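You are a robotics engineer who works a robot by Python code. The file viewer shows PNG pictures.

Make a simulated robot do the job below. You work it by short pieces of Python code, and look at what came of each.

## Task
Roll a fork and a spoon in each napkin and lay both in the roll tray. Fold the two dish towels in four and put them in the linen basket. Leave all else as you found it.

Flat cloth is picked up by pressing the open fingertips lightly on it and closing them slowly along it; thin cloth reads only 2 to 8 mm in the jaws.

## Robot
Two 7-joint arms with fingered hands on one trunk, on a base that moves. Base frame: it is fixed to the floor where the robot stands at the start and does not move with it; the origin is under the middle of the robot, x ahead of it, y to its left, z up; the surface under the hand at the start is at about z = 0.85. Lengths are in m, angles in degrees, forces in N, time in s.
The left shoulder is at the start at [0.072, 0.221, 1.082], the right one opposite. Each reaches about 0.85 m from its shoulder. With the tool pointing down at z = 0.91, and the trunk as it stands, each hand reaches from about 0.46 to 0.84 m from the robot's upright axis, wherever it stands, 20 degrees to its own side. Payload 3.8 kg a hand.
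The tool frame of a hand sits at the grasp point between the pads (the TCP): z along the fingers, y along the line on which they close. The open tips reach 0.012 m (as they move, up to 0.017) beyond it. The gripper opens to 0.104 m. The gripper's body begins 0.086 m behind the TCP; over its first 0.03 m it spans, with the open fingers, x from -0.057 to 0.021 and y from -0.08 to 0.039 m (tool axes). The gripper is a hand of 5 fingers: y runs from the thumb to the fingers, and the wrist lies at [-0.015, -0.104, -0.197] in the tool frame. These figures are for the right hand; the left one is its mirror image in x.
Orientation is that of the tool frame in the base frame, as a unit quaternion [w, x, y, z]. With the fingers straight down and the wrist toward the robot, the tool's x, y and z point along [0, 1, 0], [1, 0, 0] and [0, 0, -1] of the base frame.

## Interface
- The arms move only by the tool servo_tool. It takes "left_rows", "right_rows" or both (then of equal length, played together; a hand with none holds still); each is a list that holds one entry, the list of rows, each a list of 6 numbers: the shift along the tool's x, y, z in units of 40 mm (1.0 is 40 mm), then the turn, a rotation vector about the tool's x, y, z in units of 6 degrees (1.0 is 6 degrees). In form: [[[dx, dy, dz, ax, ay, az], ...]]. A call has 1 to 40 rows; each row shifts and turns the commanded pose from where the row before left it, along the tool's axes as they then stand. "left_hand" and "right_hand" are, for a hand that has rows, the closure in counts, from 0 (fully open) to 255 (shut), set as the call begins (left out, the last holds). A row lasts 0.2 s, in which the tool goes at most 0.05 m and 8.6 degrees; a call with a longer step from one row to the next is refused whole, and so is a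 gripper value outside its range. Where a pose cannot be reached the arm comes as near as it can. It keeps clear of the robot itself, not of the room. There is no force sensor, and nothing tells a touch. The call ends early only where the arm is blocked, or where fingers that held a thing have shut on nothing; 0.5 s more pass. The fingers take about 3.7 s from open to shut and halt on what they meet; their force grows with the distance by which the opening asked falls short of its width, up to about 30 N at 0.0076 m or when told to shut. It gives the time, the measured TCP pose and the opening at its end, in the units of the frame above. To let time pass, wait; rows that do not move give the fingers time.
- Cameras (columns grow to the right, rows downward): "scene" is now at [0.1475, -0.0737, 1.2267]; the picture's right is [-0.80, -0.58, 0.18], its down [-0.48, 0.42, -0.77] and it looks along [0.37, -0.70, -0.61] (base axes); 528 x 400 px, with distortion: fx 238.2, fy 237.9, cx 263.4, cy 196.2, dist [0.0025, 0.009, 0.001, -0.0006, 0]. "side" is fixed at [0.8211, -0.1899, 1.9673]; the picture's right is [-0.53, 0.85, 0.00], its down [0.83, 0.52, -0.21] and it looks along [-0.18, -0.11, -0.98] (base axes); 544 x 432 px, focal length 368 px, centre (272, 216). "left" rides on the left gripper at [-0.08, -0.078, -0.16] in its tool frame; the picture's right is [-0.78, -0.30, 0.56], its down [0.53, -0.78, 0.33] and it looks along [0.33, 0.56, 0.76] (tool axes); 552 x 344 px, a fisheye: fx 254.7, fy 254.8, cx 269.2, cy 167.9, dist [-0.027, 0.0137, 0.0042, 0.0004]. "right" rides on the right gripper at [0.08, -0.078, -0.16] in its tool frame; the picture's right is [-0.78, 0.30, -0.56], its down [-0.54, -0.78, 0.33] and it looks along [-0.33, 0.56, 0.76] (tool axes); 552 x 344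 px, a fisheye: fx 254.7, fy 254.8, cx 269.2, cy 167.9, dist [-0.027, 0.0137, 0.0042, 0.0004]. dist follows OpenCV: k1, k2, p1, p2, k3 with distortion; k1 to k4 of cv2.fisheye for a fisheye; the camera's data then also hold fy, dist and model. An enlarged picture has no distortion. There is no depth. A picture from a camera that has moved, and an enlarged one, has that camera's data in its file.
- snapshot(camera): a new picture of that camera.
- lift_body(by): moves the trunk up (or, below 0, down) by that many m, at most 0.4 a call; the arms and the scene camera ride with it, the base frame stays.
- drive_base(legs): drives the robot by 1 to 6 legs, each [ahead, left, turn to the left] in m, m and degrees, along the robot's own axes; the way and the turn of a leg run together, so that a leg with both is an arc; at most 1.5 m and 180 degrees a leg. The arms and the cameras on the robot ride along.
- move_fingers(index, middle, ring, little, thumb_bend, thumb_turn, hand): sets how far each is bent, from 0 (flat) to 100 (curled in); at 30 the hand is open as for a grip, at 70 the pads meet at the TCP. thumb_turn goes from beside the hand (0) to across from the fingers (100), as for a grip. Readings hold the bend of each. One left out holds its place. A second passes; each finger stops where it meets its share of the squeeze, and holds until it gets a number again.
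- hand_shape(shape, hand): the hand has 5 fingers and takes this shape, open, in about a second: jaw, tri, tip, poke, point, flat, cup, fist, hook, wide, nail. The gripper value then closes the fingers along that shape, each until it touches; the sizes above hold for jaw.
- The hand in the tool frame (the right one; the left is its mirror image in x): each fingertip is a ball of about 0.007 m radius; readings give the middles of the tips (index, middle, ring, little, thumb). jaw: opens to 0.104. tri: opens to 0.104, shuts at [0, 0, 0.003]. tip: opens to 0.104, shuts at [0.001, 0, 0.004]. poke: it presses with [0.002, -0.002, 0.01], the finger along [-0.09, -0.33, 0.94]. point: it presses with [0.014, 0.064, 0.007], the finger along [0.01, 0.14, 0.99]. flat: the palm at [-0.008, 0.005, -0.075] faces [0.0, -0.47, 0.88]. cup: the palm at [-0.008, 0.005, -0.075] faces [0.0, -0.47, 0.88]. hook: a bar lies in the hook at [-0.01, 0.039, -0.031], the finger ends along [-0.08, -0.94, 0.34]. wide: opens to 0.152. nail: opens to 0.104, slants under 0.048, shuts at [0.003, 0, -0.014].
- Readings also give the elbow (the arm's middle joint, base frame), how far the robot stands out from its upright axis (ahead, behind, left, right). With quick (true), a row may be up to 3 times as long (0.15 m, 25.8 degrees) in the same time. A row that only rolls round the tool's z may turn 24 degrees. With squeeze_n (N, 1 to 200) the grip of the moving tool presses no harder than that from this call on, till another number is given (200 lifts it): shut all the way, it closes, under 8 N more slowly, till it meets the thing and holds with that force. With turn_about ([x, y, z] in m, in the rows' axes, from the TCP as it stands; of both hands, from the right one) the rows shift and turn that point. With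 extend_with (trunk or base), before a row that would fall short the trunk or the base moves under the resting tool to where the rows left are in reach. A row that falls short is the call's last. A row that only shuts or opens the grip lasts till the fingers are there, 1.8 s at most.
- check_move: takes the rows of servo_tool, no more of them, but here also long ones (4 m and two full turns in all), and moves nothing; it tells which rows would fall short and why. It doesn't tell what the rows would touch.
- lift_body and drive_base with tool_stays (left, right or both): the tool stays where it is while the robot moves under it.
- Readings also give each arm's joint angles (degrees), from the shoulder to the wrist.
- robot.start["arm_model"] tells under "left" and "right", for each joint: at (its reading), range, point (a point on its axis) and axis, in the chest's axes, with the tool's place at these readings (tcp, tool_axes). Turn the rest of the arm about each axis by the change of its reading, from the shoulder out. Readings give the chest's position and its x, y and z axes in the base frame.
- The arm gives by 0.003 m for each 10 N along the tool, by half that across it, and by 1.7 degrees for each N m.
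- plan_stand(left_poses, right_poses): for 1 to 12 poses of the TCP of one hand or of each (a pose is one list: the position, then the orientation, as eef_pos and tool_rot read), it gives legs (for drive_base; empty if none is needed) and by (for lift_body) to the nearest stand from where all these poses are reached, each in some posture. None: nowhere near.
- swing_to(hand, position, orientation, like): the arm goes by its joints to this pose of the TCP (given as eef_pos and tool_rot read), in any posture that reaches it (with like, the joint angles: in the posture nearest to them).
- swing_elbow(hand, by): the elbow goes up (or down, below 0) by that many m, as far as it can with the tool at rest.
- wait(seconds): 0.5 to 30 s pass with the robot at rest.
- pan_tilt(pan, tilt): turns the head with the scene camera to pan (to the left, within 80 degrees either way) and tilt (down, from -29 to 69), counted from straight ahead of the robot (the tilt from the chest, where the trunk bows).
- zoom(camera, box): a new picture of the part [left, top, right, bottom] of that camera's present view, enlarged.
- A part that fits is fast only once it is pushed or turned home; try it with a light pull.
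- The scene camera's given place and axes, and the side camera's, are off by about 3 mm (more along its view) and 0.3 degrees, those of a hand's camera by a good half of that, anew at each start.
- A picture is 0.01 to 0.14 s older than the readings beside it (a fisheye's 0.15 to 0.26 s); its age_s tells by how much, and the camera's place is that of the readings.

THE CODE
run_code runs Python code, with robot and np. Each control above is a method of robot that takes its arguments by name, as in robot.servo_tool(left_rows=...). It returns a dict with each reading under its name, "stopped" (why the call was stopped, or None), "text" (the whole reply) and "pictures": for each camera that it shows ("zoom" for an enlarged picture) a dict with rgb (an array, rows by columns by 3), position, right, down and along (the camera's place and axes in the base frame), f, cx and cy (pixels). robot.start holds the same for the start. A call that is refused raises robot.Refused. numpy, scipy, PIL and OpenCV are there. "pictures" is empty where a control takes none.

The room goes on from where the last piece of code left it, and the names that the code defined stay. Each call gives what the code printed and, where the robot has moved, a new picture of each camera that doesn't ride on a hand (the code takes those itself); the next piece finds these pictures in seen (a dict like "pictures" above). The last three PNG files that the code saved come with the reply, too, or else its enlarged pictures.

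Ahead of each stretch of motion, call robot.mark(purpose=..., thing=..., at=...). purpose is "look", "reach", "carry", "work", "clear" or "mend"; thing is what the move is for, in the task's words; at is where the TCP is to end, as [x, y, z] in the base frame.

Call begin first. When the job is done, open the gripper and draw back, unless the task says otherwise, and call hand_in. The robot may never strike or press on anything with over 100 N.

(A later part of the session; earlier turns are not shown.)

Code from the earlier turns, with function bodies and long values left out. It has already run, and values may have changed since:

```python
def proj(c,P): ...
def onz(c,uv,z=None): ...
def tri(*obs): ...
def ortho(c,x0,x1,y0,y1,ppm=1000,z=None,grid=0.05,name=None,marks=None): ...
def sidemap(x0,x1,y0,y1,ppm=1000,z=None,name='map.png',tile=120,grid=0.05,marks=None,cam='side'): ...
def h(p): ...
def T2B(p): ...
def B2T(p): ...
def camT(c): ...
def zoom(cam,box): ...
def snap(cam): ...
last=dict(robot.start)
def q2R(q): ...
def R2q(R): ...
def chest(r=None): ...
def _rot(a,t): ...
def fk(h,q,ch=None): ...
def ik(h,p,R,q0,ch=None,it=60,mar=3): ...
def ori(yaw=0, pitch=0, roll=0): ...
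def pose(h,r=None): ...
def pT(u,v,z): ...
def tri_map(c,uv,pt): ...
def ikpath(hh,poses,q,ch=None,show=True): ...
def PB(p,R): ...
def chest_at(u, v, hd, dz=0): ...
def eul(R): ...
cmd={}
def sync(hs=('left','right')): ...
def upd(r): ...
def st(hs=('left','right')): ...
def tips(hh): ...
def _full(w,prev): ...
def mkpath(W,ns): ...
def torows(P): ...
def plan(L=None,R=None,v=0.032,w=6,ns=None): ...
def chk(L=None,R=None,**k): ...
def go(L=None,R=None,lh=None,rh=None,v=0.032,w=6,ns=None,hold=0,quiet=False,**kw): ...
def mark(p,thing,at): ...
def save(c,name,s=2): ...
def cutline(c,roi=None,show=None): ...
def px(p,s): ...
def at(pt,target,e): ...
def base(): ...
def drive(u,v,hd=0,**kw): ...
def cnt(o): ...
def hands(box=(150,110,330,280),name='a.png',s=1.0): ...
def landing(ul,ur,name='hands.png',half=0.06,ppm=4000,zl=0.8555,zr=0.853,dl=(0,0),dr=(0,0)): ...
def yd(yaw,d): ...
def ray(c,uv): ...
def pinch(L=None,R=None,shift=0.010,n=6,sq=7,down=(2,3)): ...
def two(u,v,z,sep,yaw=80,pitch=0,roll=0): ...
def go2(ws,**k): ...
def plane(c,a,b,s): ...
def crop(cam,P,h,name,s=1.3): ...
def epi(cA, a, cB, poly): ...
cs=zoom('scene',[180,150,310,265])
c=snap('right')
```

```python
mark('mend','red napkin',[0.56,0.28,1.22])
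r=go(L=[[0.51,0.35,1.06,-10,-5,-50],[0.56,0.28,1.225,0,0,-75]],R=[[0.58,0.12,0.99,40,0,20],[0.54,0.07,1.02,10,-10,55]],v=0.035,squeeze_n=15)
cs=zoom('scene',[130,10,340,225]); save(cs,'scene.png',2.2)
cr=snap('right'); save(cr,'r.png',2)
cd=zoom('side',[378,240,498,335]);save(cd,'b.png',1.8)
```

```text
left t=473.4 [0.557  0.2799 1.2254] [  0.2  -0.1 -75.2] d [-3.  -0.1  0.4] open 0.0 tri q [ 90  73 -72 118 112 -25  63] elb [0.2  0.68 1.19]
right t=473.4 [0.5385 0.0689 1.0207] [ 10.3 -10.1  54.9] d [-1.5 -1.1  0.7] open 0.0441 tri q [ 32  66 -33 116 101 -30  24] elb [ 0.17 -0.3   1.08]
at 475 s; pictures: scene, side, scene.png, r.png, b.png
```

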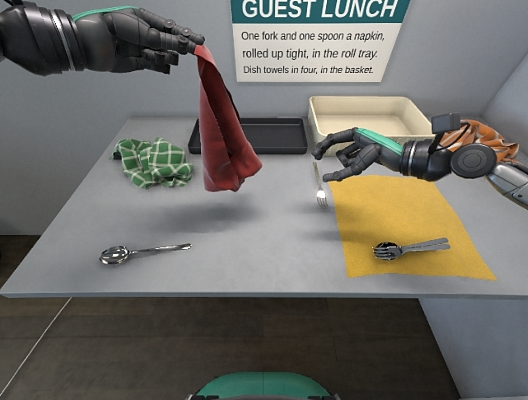

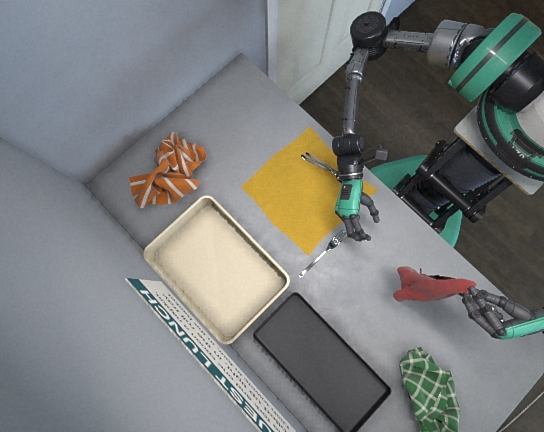

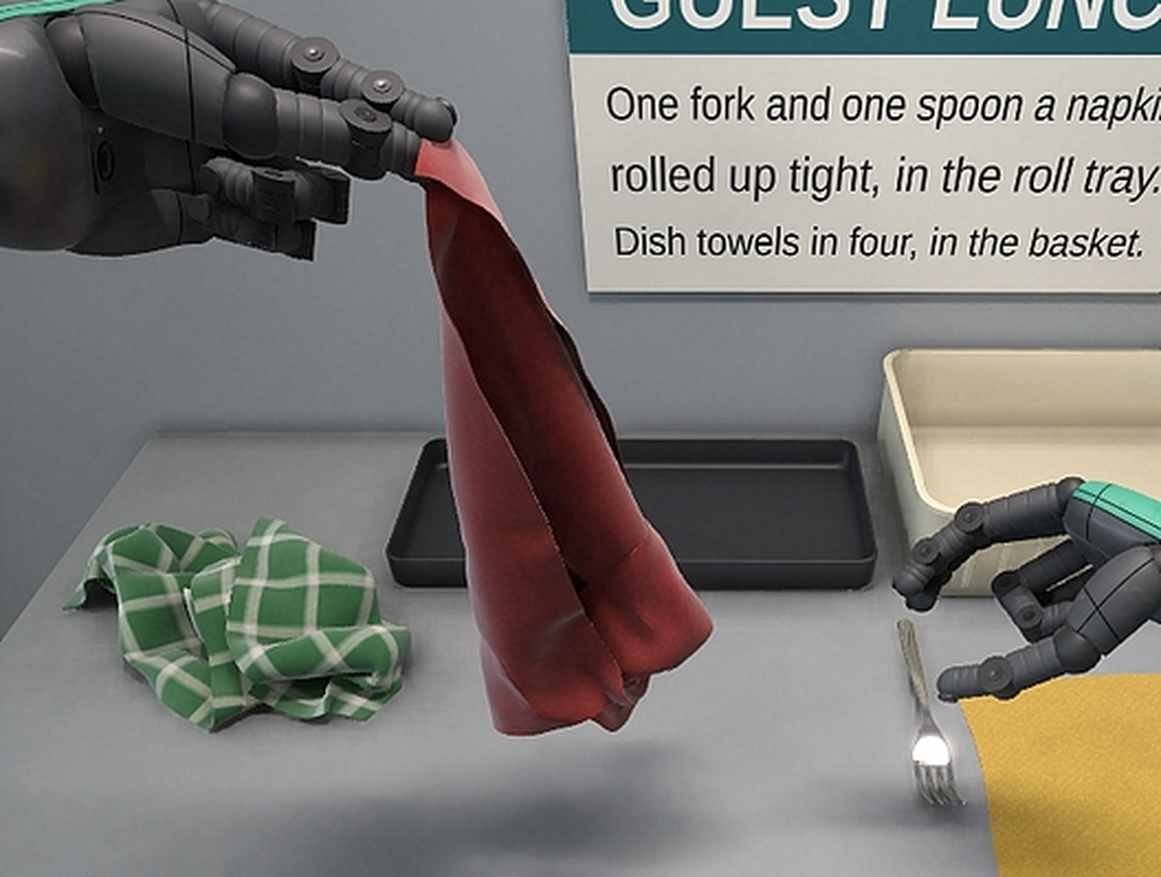

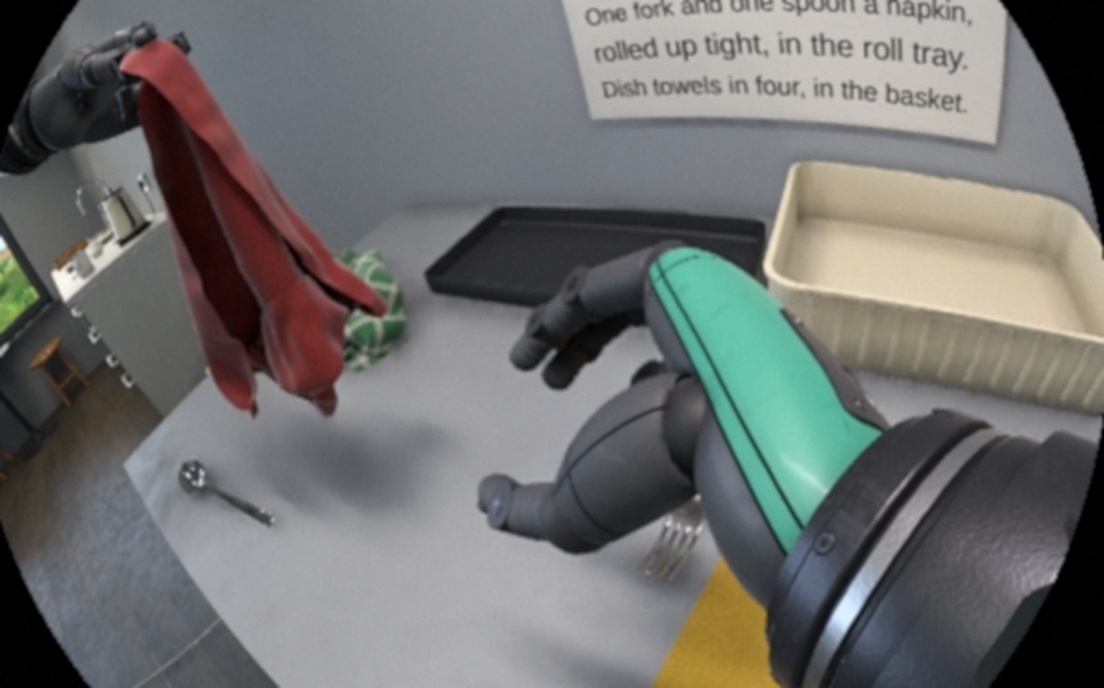

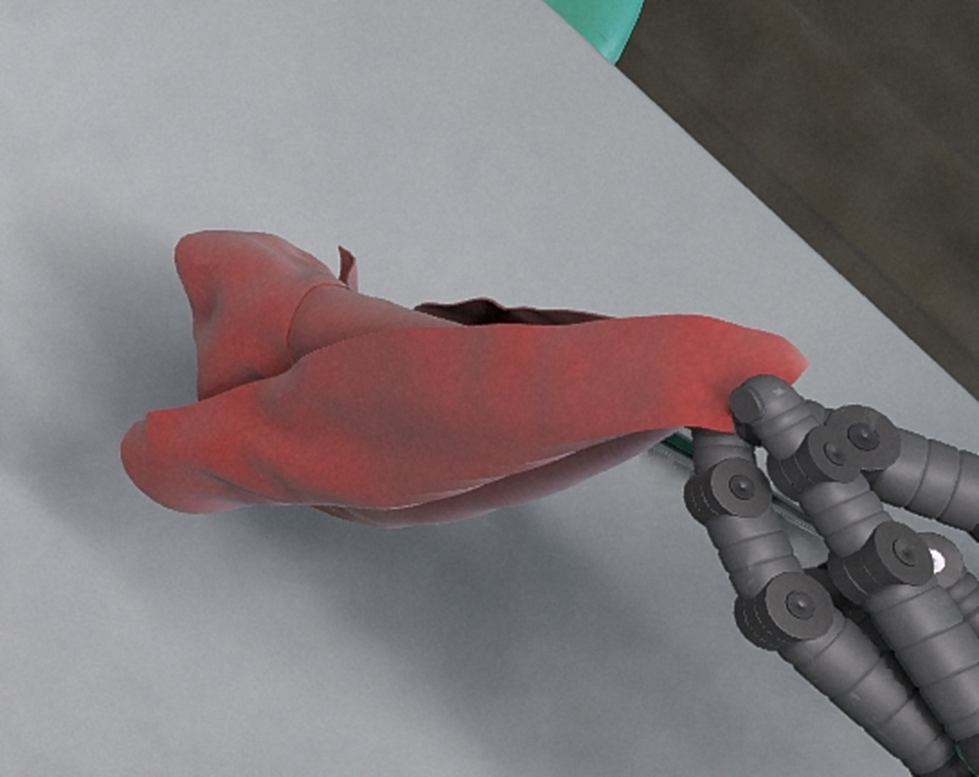

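```python
cs=zoom('scene',[195,135,275,200]); save(cs,'scene.png',2)
cr=zoom('right',[85,120,205,225]); save(cr,'r.png',1.8)
cd=zoom('side',[392,255,442,300]);save(cd,'b.png',1.6)
```

```text
at 479 s; pictures: scene.png, r.png, b.png
```

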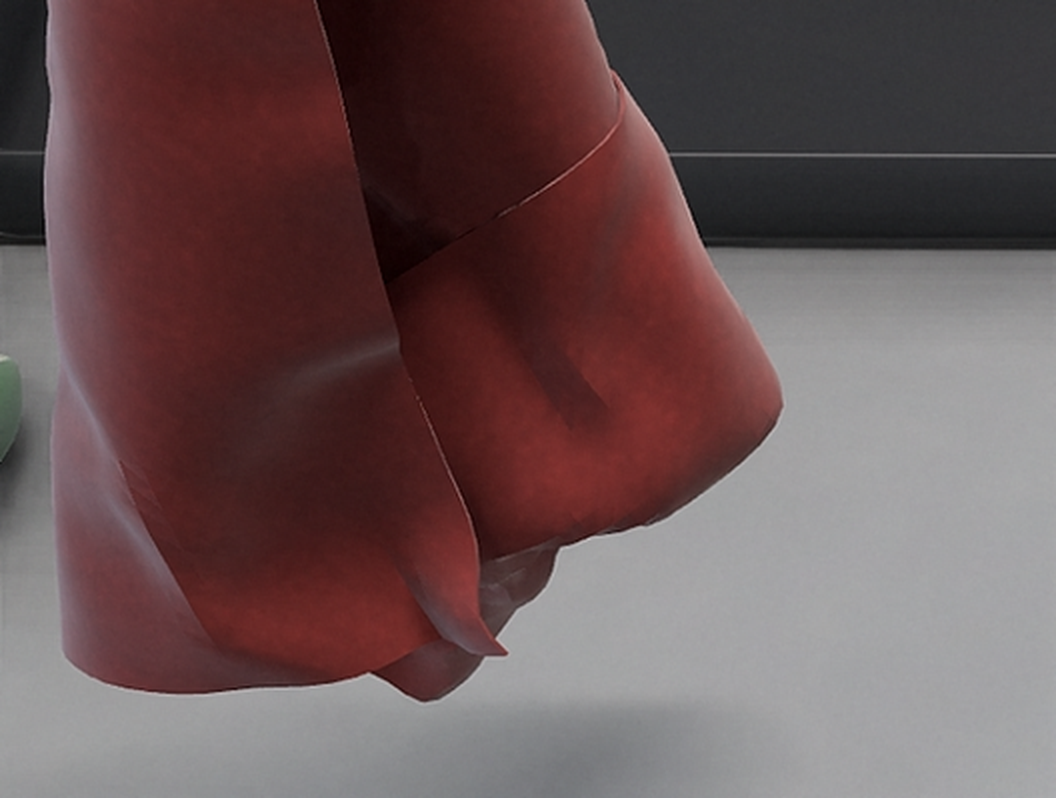

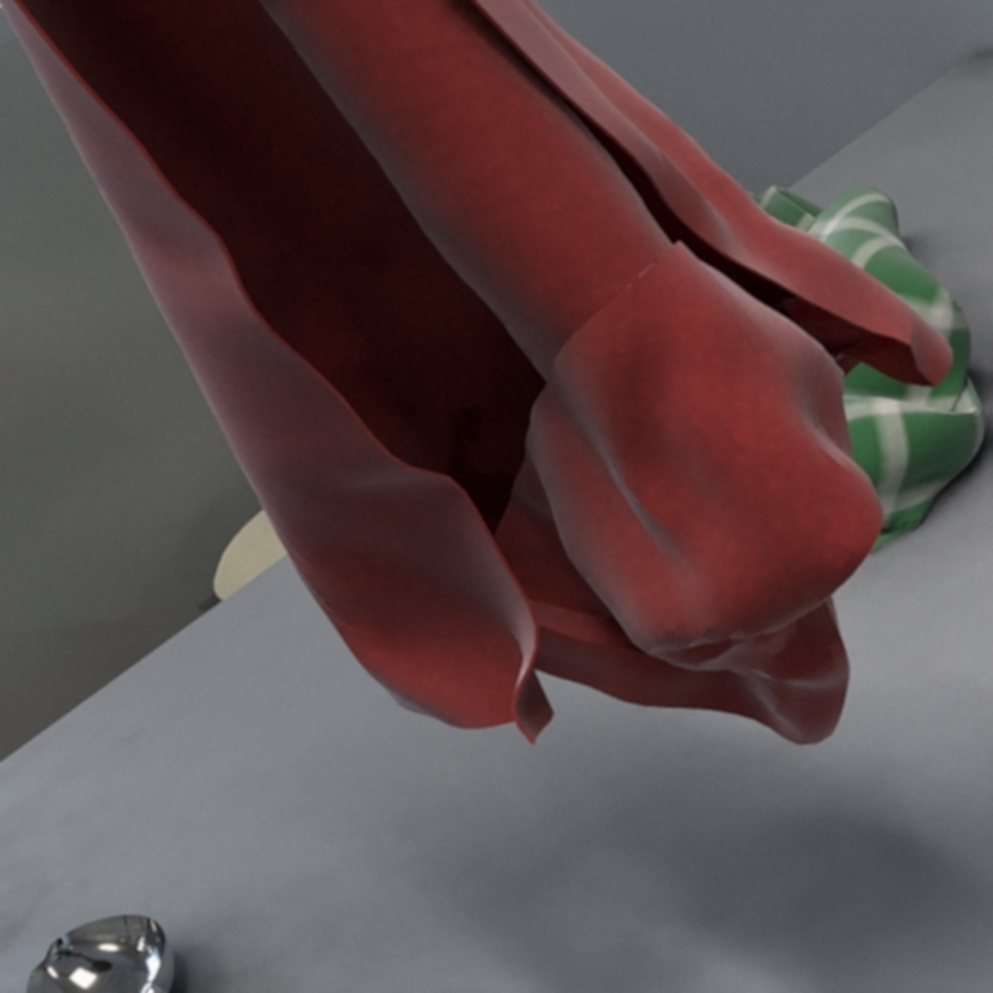

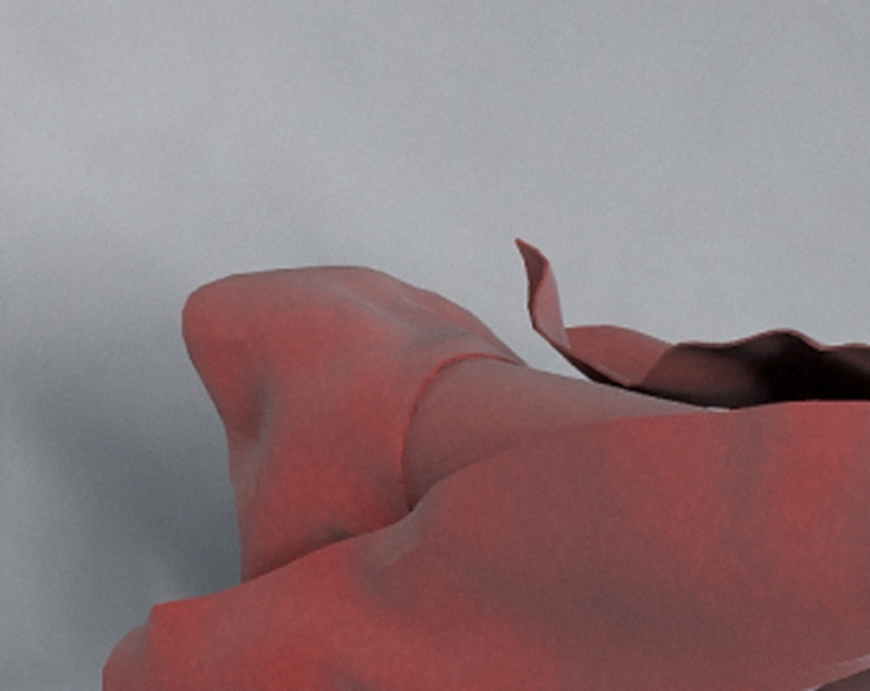

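```python
Q={}
for nm,a,b,c_ in (('C',(505,655),(533,742),(518,240)),('e1',(478,560),(535,630),(535,325)),('e2',(400,345),(450,480),(630,385))):
    p,res=tri((cs,px(a,2)),(cd,px(c_,1.6)));p2,r2=tri((cs,px(a,2)),(cr,px(b,1.8)));print(nm,p.round(4),res,p2.round(4),r2);Q[nm]=p
poly=[px(q,1.8) for q in [(533,742),(517,722),(470,728),(420,712),(370,670)]]
for a in [(440,640),(372,672),(250,690),(150,690)]: print(a,epi(cs,px(a,2),cr,poly))
print('cuff',*tri((cs,px((780,410),2)),(cd,px((185,300),1.6))))
poly=[px(q,1.6) for q in [(185,300),(240,273),(340,265),(430,292),(490,335),(520,360)]]
for a in [(650,522),(560,543),(490,558)]: print('cuff bottom',a,epi(cs,px(a,2),cd,poly))
```

```text
C [0.5145 0.2432 0.9818] [0.0021 0.0021] [0.5029 0.243  0.9938] [0.0003 0.0003]
e1 [0.5268 0.2499 0.9921] [0.0001 0.0001] [0.5153 0.2478 1.0061] [0.0023 0.0023]
e2 [0.5354 0.2583 1.0303] [0.0006 0.0006] [0.525  0.2567 1.0379] [0.0009 0.0009]
(440, 640) [array([0.4958, 0.2515, 1.0047])]
(372, 672) [array([0.4996, 0.2638, 0.9937])]
(250, 690) [array([0.4998, 0.2838, 0.9894])]
(150, 690) [array([0.5011, 0.3001, 0.9881])]
cuff [0.56595668 0.20325718 0.99130838] [0.0024 0.0024]
cuff bottom (650, 522) [array([0.5408, 0.2224, 0.9876])]
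cuff bottom (560, 543) [array([0.5341, 0.237 , 0.9891])]
cuff bottom (490, 558) [array([0.532 , 0.2487, 0.9876])]
at 479 s; pictures: none, as the robot has not moved
```

```python
e=[-28,0,80];Rg=ori(*e);G=np.array([0.509,0.256,1.003])
mark('mend','red napkin',G)
r=go(R=[[0.49,0.15,1.015,-12,-4,72],[*(G-0.035*Rg[:,2]),*e]],rh=cnt(0.028),squeeze_n=15)
cr=zoom('right',[165,130,315,280]); save(cr,'r.png',1.7)
cs=crop('scene',tips('right')[[0,1,4]],36,'scene.png',1.6)
cd=crop('side',tips('right')[[0,1,4]],28,'b.png',1.6)
```

```text
right t=481.4 [0.4922 0.2254 1.0095] [-28.2   0.1  80.2] d [-0.7 -0.2  0.4] open 0.0262 tri q [ -7   9 -32 133 -15 -37  99] elb [ 0.05 -0.07  0.9 ]
at 483 s; pictures: scene, side, r.png, scene.png, b.png
```

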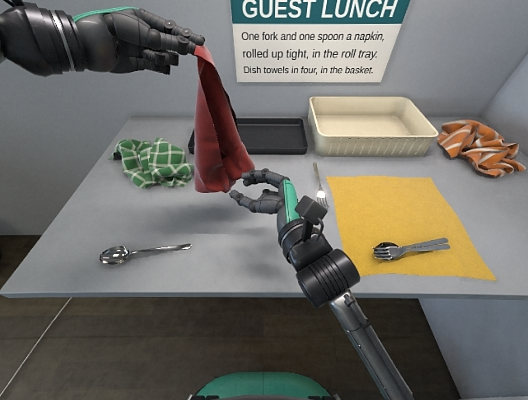

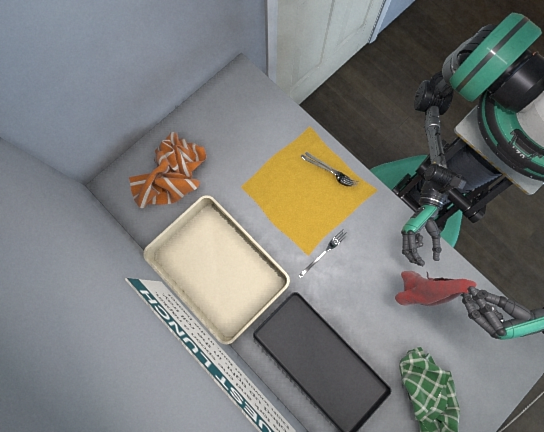

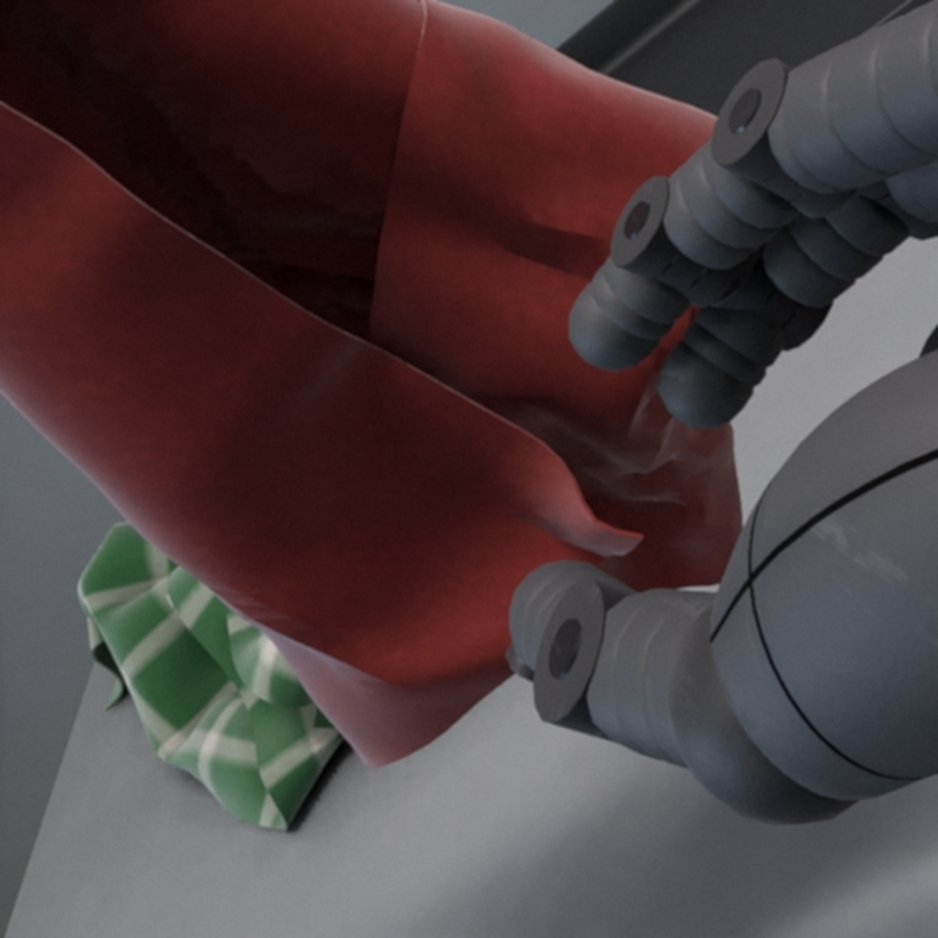

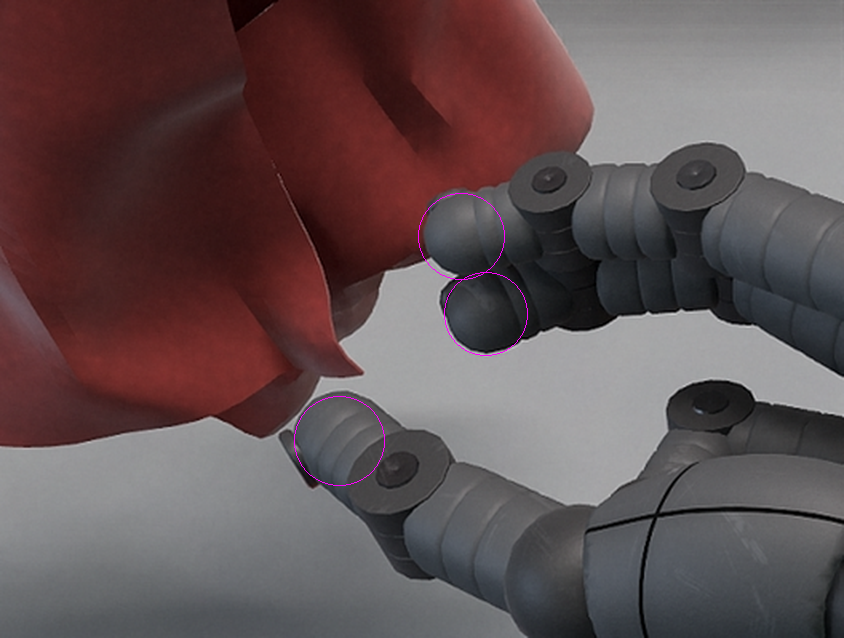

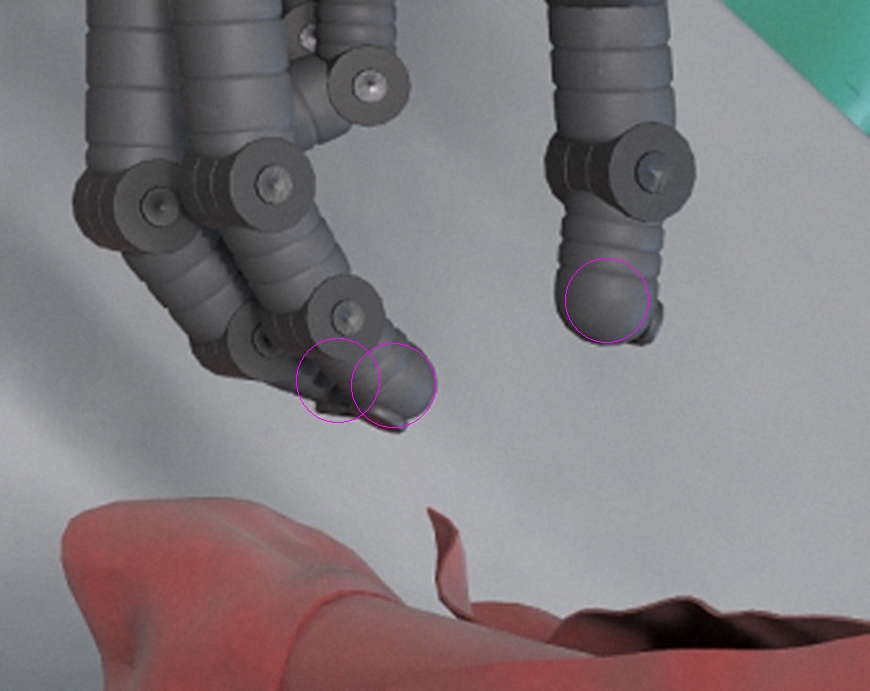

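```python
p,Rn=pose('right')
for nm,a,b,c_ in (('C',(362,375),(642,537),(430,510)),('e1',(330,310),(565,465),(440,595)),('e2',(243,90),(372,345),(555,625))):
    q1,r1=tri((cs,px(a,1.6)),(cd,px(c_,1.6)));q2,r2=tri((cr,px(b,1.7)),(cd,px(c_,1.6)));q3,r3=tri((cr,px(b,1.7)),(cs,px(a,1.6)))
    print(nm,q1.round(4),r1,q2.round(4),r2,q3.round(4),r3,'tool',(Rn.T@(q2-p)).round(3))
```

```text
C [0.5133 0.2428 0.9851] [0.0032 0.0032] [0.5127 0.2464 0.9832] [0.0002 0.0002] [0.5028 0.2384 0.9931] [0.0013 0.0013] tool [-0.021  0.008  0.032]
e1 [0.5246 0.2504 0.9901] [0.0048 0.0048] [0.5262 0.2537 0.9941] [0.0007 0.0007] [0.5102 0.2427 1.0043] [0.001 0.001] tool [-0.008  0.017  0.043]
e2 [0.5296 0.258  1.0347] [0.0019 0.0019] [0.5294 0.2594 1.0327] [0.0012 0.0012] [0.5286 0.2566 1.0338] [0.001 0.001] tool [0.031 0.017 0.043]
at 483 s; pictures: none, as the robot has not moved
```

```python
c0=cmd['right'][:3].copy()
r=go(R=[[*(c0+Rn@[-0.008,0.012,0.02])],[*(c0+Rn@[-0.009,0.013,0.051])]],ns=[2,4],squeeze_n=15,quiet=True)
c=zoom('right',[175,140,315,280]); save(c,'a.png',1.4)
r=go(R=[[*(cmd['right'][:3]-0.004*Rn[:,1])],[]],rh=255,squeeze_n=15,ns=[3,3])
c=zoom('right',[175,140,315,280]); save(c,'r.png',1.4)
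cd=crop('side',tips('right')[[0,1,4]],28,'b.png',1.4)
```

```text
right t=488.0 [0.5227 0.2639 0.992 ] [-28.1   0.1  80.1] d [-1.1 -0.3  0.5] open 0.0 tri q [  7  13 -42 122 -26 -39 118] elb [ 0.12 -0.08  0.9 ]
at 489 s; pictures: scene, side, a.png, r.png, b.png
```

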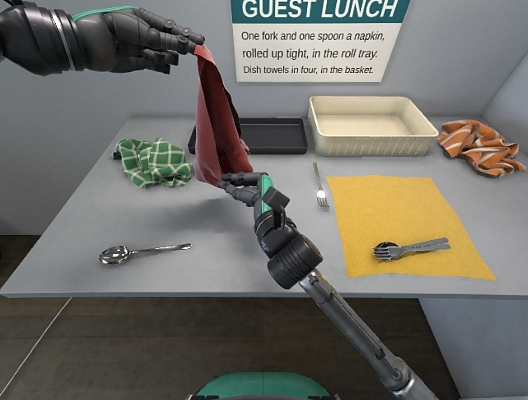

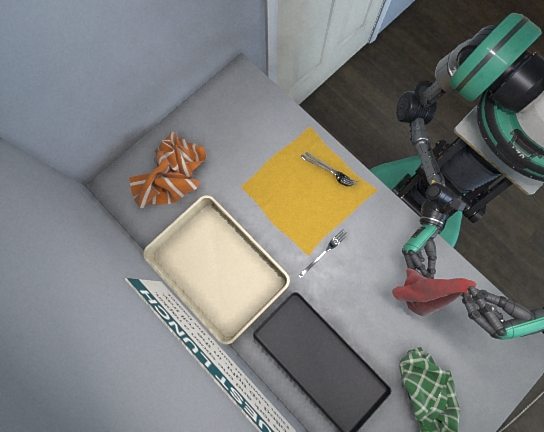

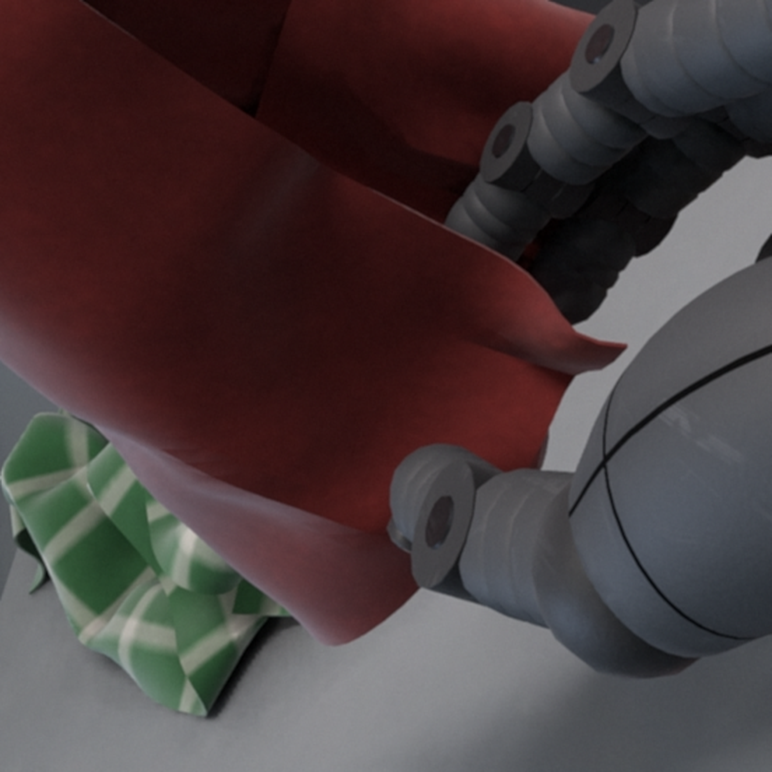

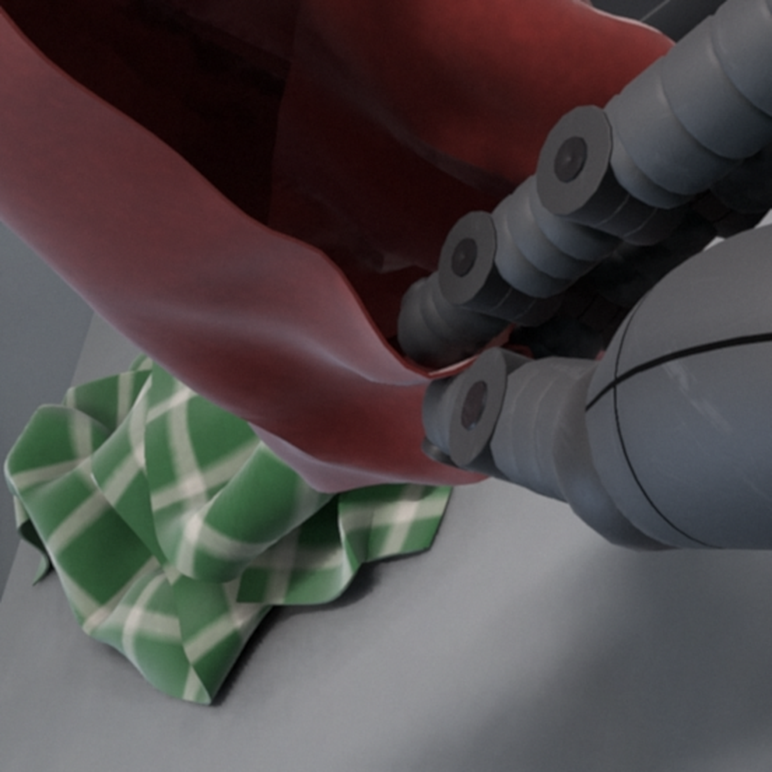

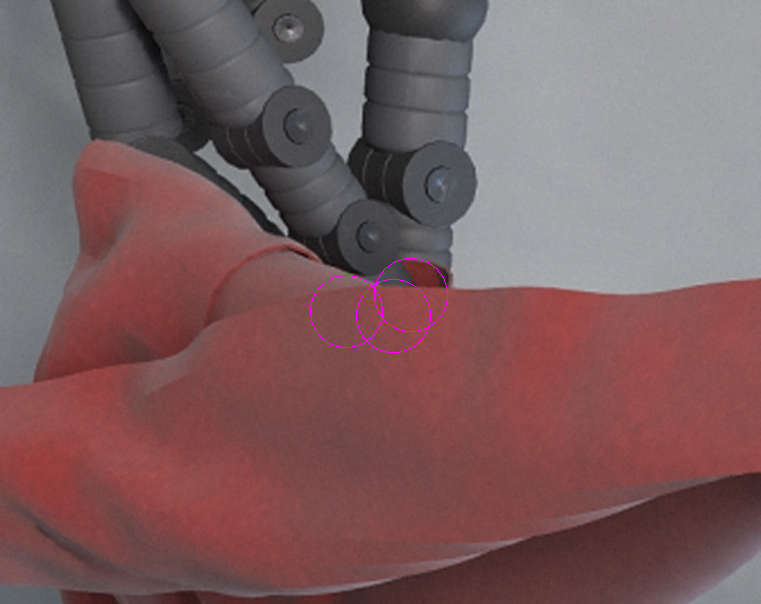

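```python
WL=[[0.585,0.30,1.21,12,0,-70],[0.62,0.315,1.20,25,0,-65],[0.64,0.32,1.19,35,0,-62]]
WR=[[0.51,0.19,1.025,-20,-5,65],[0.53,0.115,1.11,-5,-15,45],[0.56,0.095,1.19,10,-25,30]]
for a,b in zip(WL,WR): print(np.linalg.norm(np.array(a[:3])-b[:3]).round(3))
chk(L=WL,R=WR)
mark('mend','red napkin',WR[-1])
r=go(L=WL,R=WR,v=0.028,squeeze_n=15)
cs=zoom('scene',[150,10,360,225]); save(cs,'scene.png',2.2)
cd=zoom('side',[340,210,480,335]);save(cd,'b.png',1.8)
c=snap('right'); save(c,'r.png',2)
```

```text
0.228
0.237
0.239
rows 11
every row is in reach
left fingertips at the last pose, as now bent (base frame): [[0.696, 0.156, 1.199], [0.699, 0.163, 1.182], [0.665, 0.226, 1.199], [0.66, 0.236, 1.191], [0.694, 0.16, 1.189]]
right fingertips at the last pose, as now bent (base frame): [[0.567, -0.028, 1.191], [0.568, -0.047, 1.182], [0.538, -0.09, 1.228], [0.539, -0.103, 1.226], [0.561, -0.036, 1.184]]
left t=492.3 [0.6374 0.3184 1.191 ] [ 35.1  -0.3 -62.4] d [-2.6 -1.6  1. ] open 0.0 tri q [ 98  65 -81 120  46 -51 129] elb [0.24 0.66 1.21]
right t=492.3 [0.5587 0.095  1.1916] [ 10.5 -25.3  29.7] d [-1.3 -0.   1.6] open 0.0 tri q [ 60  54 -31 125  62 -61  52] elb [ 0.26 -0.26  1.11]
at 494 s; pictures: scene, side, scene.png, b.png, r.png
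```

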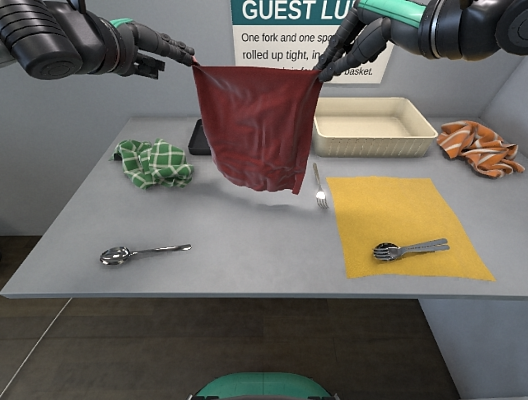

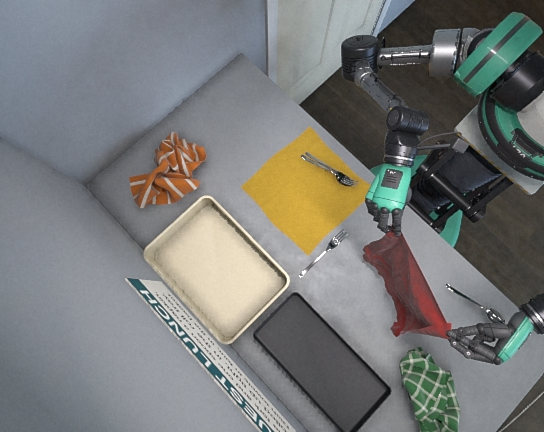

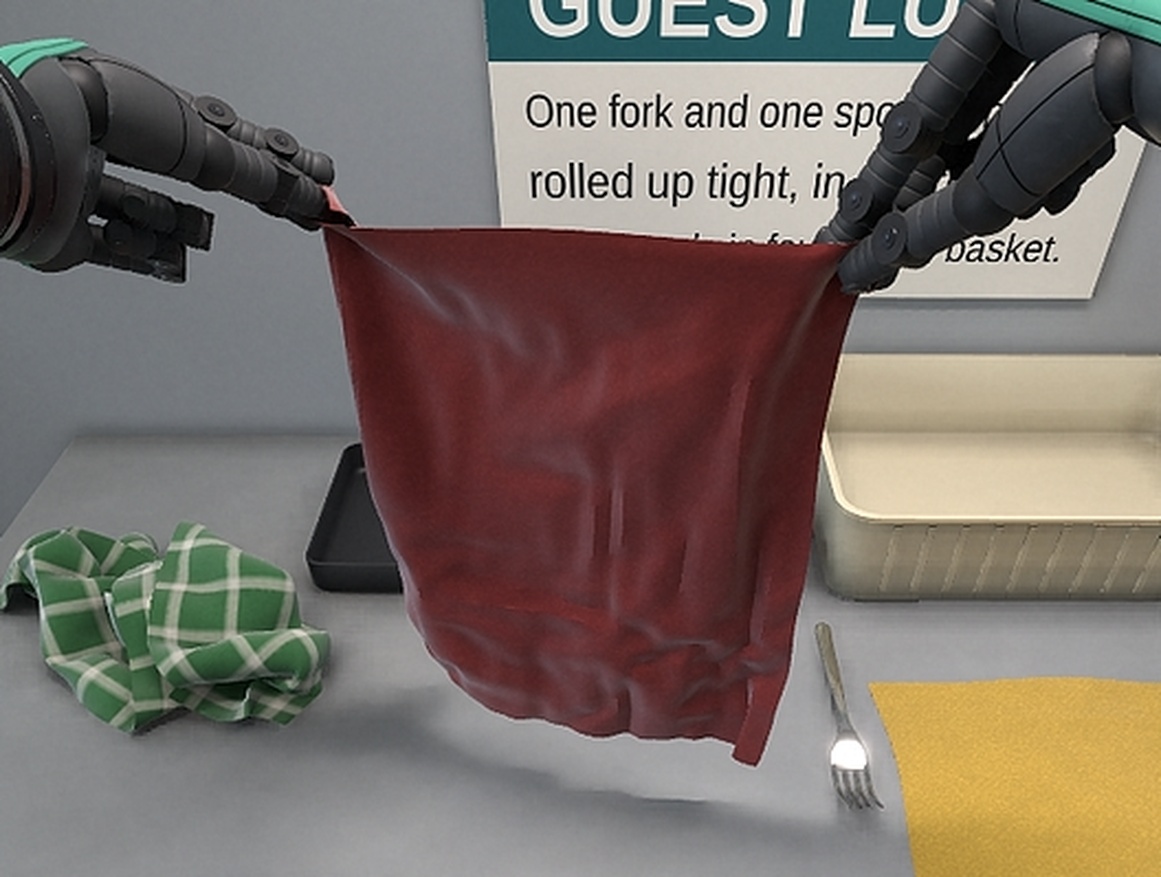

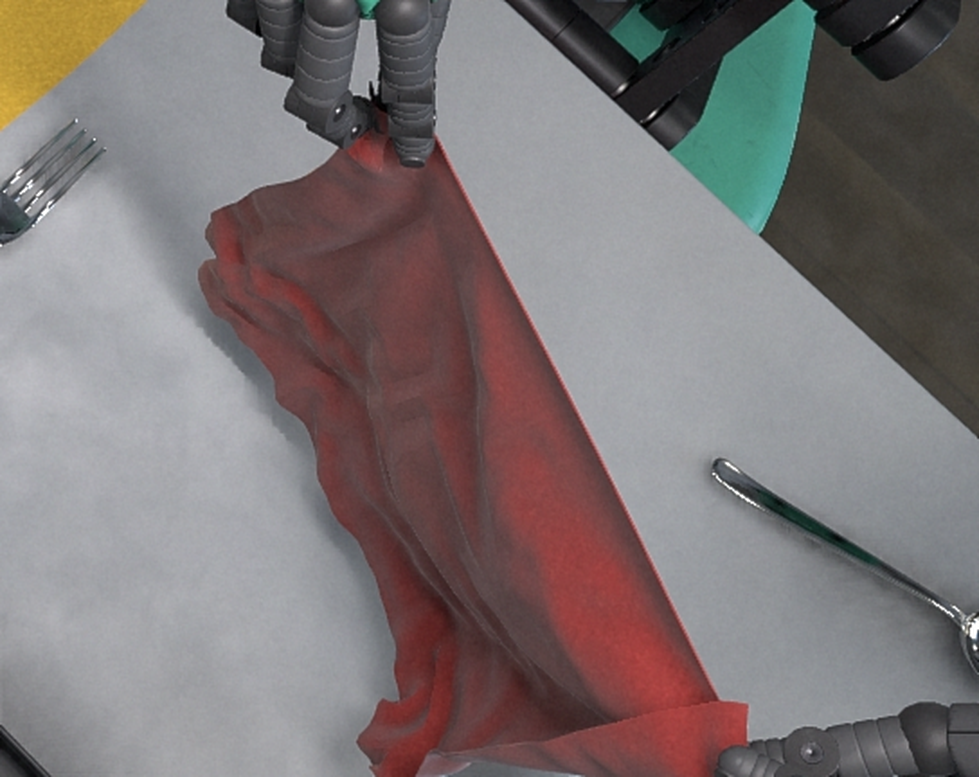

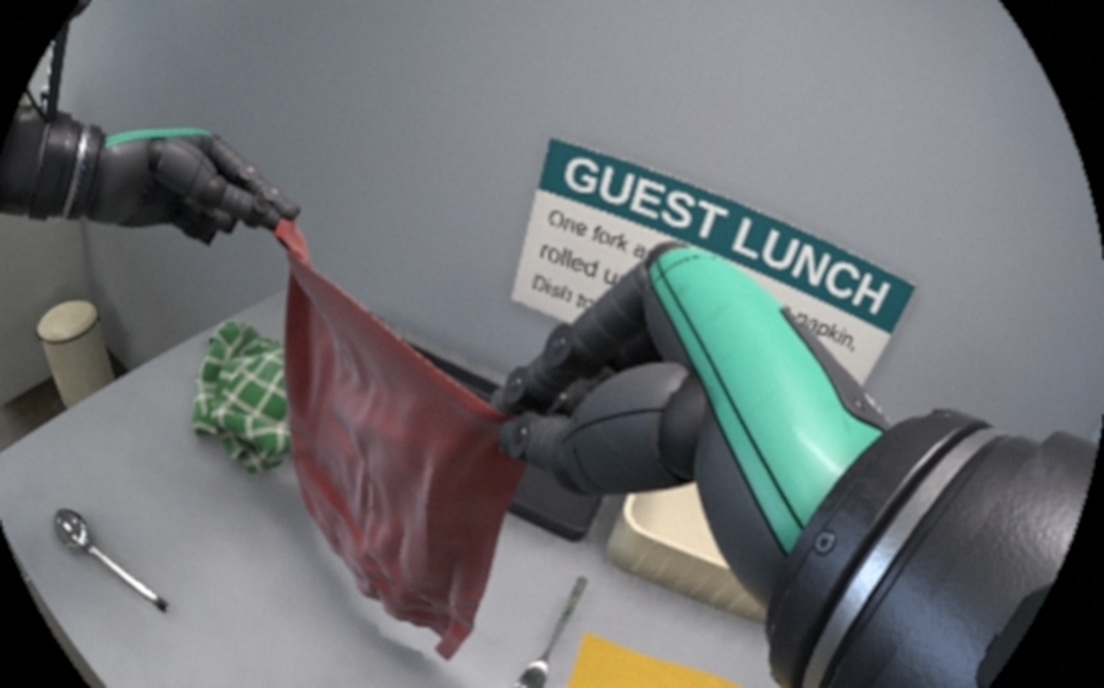

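```python
WL=[[0.70,0.318,1.175,30,0,-62],[0.725,0.315,1.14,28,0,-60],[0.57,0.315,1.0,22,0,-55],[0.455,0.315,0.90,12,-5,-42],[0.425,0.315,0.882,10,-8,-38]]
WR=[[0.68,0.08,1.175,12,-30,25],[0.725,0.076,1.14,15,-35,20],[0.57,0.076,1.0,20,-30,15],[0.455,0.076,0.895,30,-28,10],[0.425,0.076,0.876,32,-28,8]]
ch=chest_at(*base())
ikpath('left',[(w[:3],ori(*w[3:])) for w in WL],np.array(last['left_joint angles']),ch)
ikpath('right',[(w[:3],ori(*w[3:])) for w in WR],np.array(last['right_joint angles']),ch)
chk(L=WL,R=WR)
for a,b in (((752,765),(445,657)),((415,625),(318,540))): print(*[x.round(3) for x in tri((cs,px(a,2.2)),(c,px(b,2)))])
```

```text
[0.7   0.318 1.175] err 0.0000 worst 0.0000 [ 97.  57. -83. 103.  53. -40. 116.] elbow [0.27 0.64 1.21]
[0.725 0.315 1.14 ] err 0.0001 worst 0.0001 [ 95.  53. -85.  96.  55. -35. 110.] elbow [0.29 0.62 1.2 ]
[0.57  0.315 1.   ] err 0.0001 worst 0.0001 [ 77.  74. -88. 127.  24. -32. 129.] elbow [0.2  0.68 1.16]
[0.455 0.315 0.9  ] err 0.0000 worst 0.0000 [ 64.  81. -96. 138.  -3. -34. 130.] elbow [0.15 0.69 1.15]
[0.425 0.315 0.882] err 0.0012 worst 0.0012 [ 60.  82. -99. 141. -14. -38. 131.] elbow [0.14 0.69 1.15]
[0.68  0.08  1.175] err 0.0000 worst 0.0000 [ 66.  43. -38. 101.  60. -52.  33.] elbow [ 0.3  -0.22  1.1 ]
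[0.725 0.076 1.14 ] err 0.0002 worst 0.0002 [ 64.  39. -41.  92.  58. -43.  23.] elbow [ 0.31 -0.21  1.09]
[0.57  0.076 1.   ] err 0.0000 worst 0.0000 [ 33.  59. -37. 125.  38. -37.  42.] elbow [ 0.19 -0.28  1.06]
[0.455 0.076 0.895] err 0.0001 worst 0.0001 [  2.  69. -31. 135.  13. -22.  50.] elbow [ 0.11 -0.3   1.07]
[0.425 0.076 0.876] err 0.0002 worst 0.0002 [-10.  68. -26. 137.   4. -21.  53.] elbow [ 0.09 -0.3   1.07]
rows 19
every row is in reach
left fingertips at the last pose, as now bent (base frame): [[0.483, 0.198, 0.886], [0.49, 0.21, 0.873], [0.48, 0.268, 0.917], [0.48, 0.281, 0.914], [0.483, 0.206, 0.879]]
right fingertips at the last pose, as now bent (base frame): [[0.431, -0.014, 0.875], [0.435, -0.035, 0.871], [0.409, -0.067, 0.928], [0.412, -0.079, 0.93], [0.427, -0.025, 0.871]]
[0.566 0.108 0.907] [0.006 0.006]
[0.583 0.268 0.974] [0.03 0.03]
at 494 s; pictures: scene, side
```

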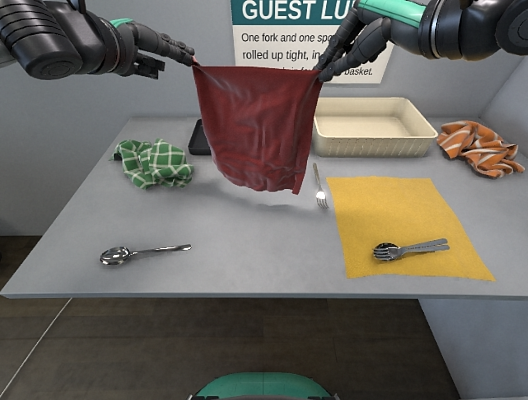

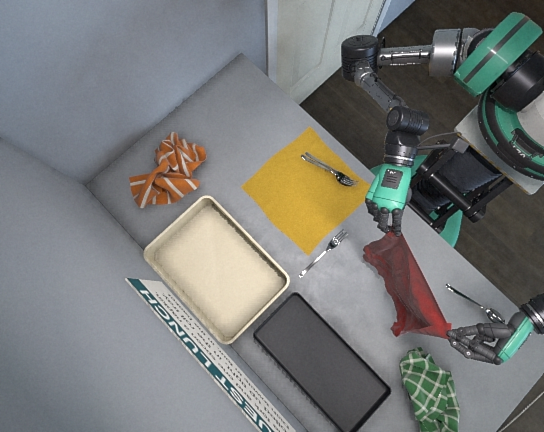

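```python
WL[1][2]=WR[1][2]=1.152
WL[0][2]=WR[0][2]=1.18
mark('mend','red napkin',WR[-1])
r=go(L=WL,R=WR,ns=[4,3,8,6,2],squeeze_n=15)
sidemap(0.36,0.80,-0.02,0.44,2200,0.858,'map.png',tile=100,grid=0.02)
cs=zoom('scene',[150,135,370,285]); save(cs,'scene.png',2)
```

```text
left t=499.0 [0.4244 0.3122 0.8821] [ 10.3  -8.2 -38.3] d [-0.6 -2.8  0.1] open 0.0 tri q [ 57  82 -96 142 -14 -39 131] elb [0.14 0.69 1.15]
right t=499.0 [0.4243 0.077  0.8768] [ 32.  -28.4   7.8] d [-0.7  1.   0.8] open 0.0 tri q [-10  68 -26 138   2 -21  54] elb [ 0.09 -0.3   1.07]
at 500 s; pictures: scene, side, map.png, scene.png
```

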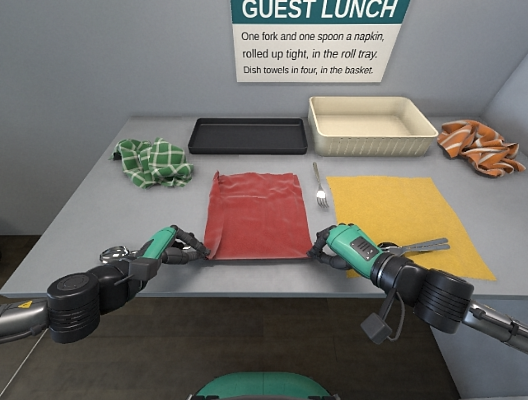

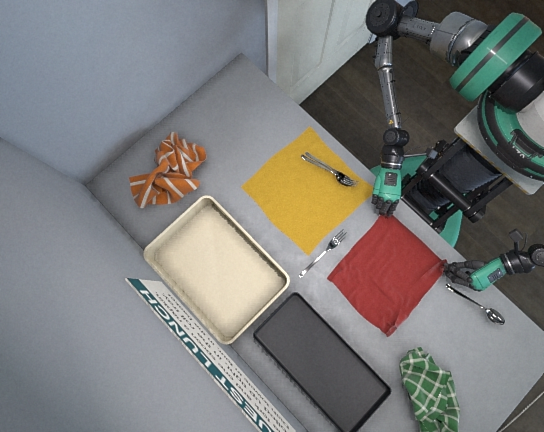

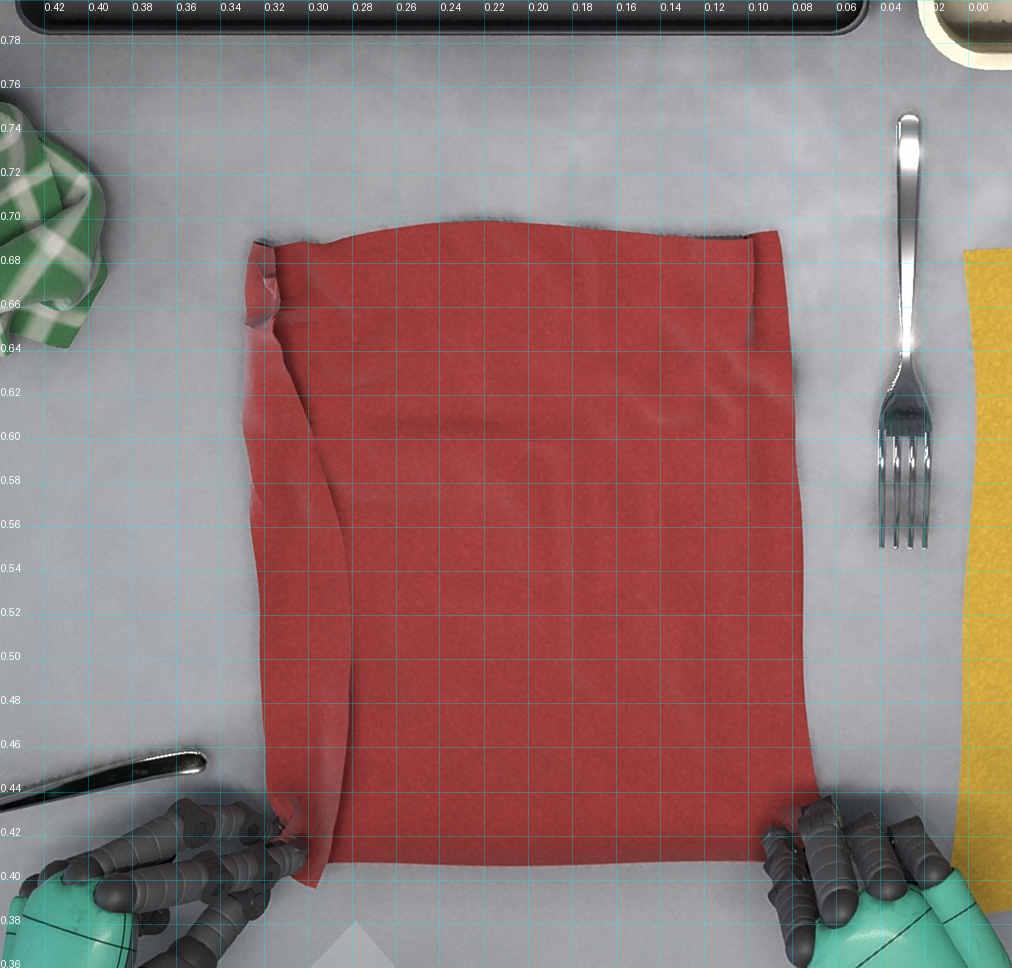

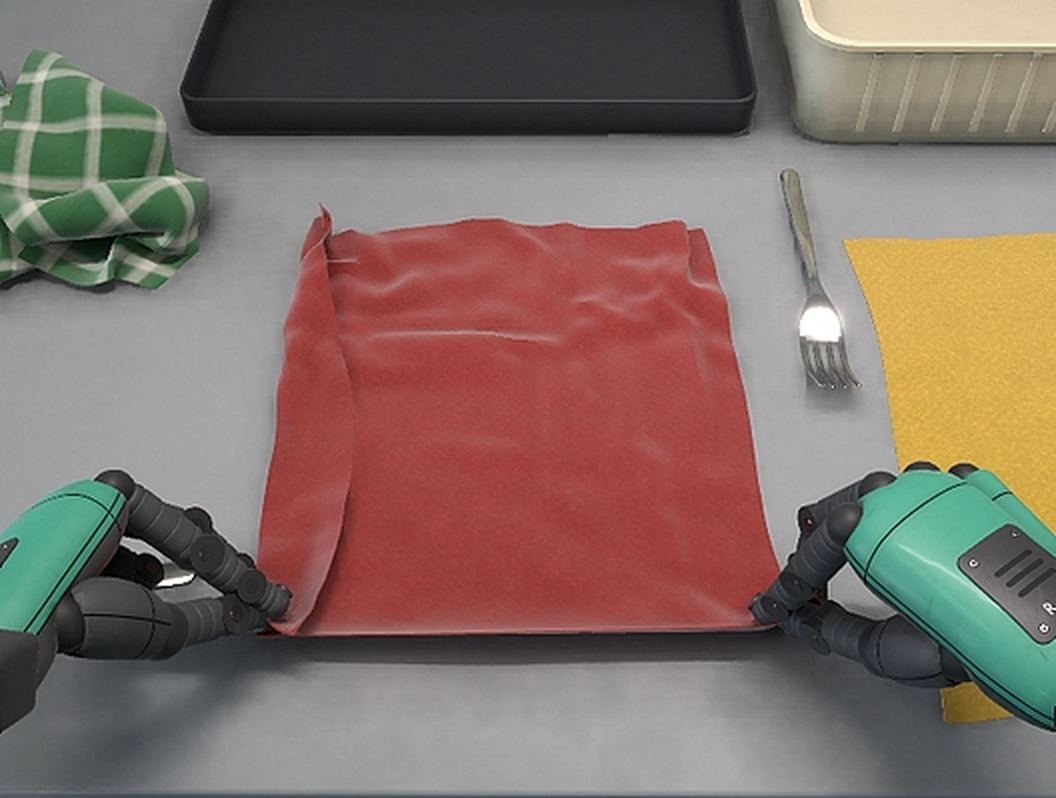

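```python
mark('mend','red napkin',[0.52,0.30,0.93])
r=go(L=[[0.425,0.313,0.881],[0.41,0.335,0.90,8,-8,-36],[0.44,0.34,0.945,-25,0,-20],[0.51,0.32,0.94,-75,5,0]],lh=cnt(0.03),ns=[3,3,5,7],squeeze_n=15)
cs=zoom('scene',[180,160,290,270]); save(cs,'scene.png',2)
cl=snap('left'); save(cl,'l.png',2)
cr=snap('right');uv=proj(cr,[[0.54,0.30,0.865]])[0];print(uv);cr=zoom('right',[uv[0]-70,uv[1]-55,uv[0]+70,uv[1]+55]); save(cr,'r.png',1.8)
```

```text
left t=502.4 [0.4156 0.3255 0.8882] [  9.3  -8.4 -37.3] d [-94.4   5.5 -51.8] open 0.0311 tri q [ 57  86 -95 144 -13 -36 129] elb [0.13 0.69 1.16]
[197.65166298  83.22798631]
at 502 s; pictures: scene, side, scene.png, l.png, r.png
```

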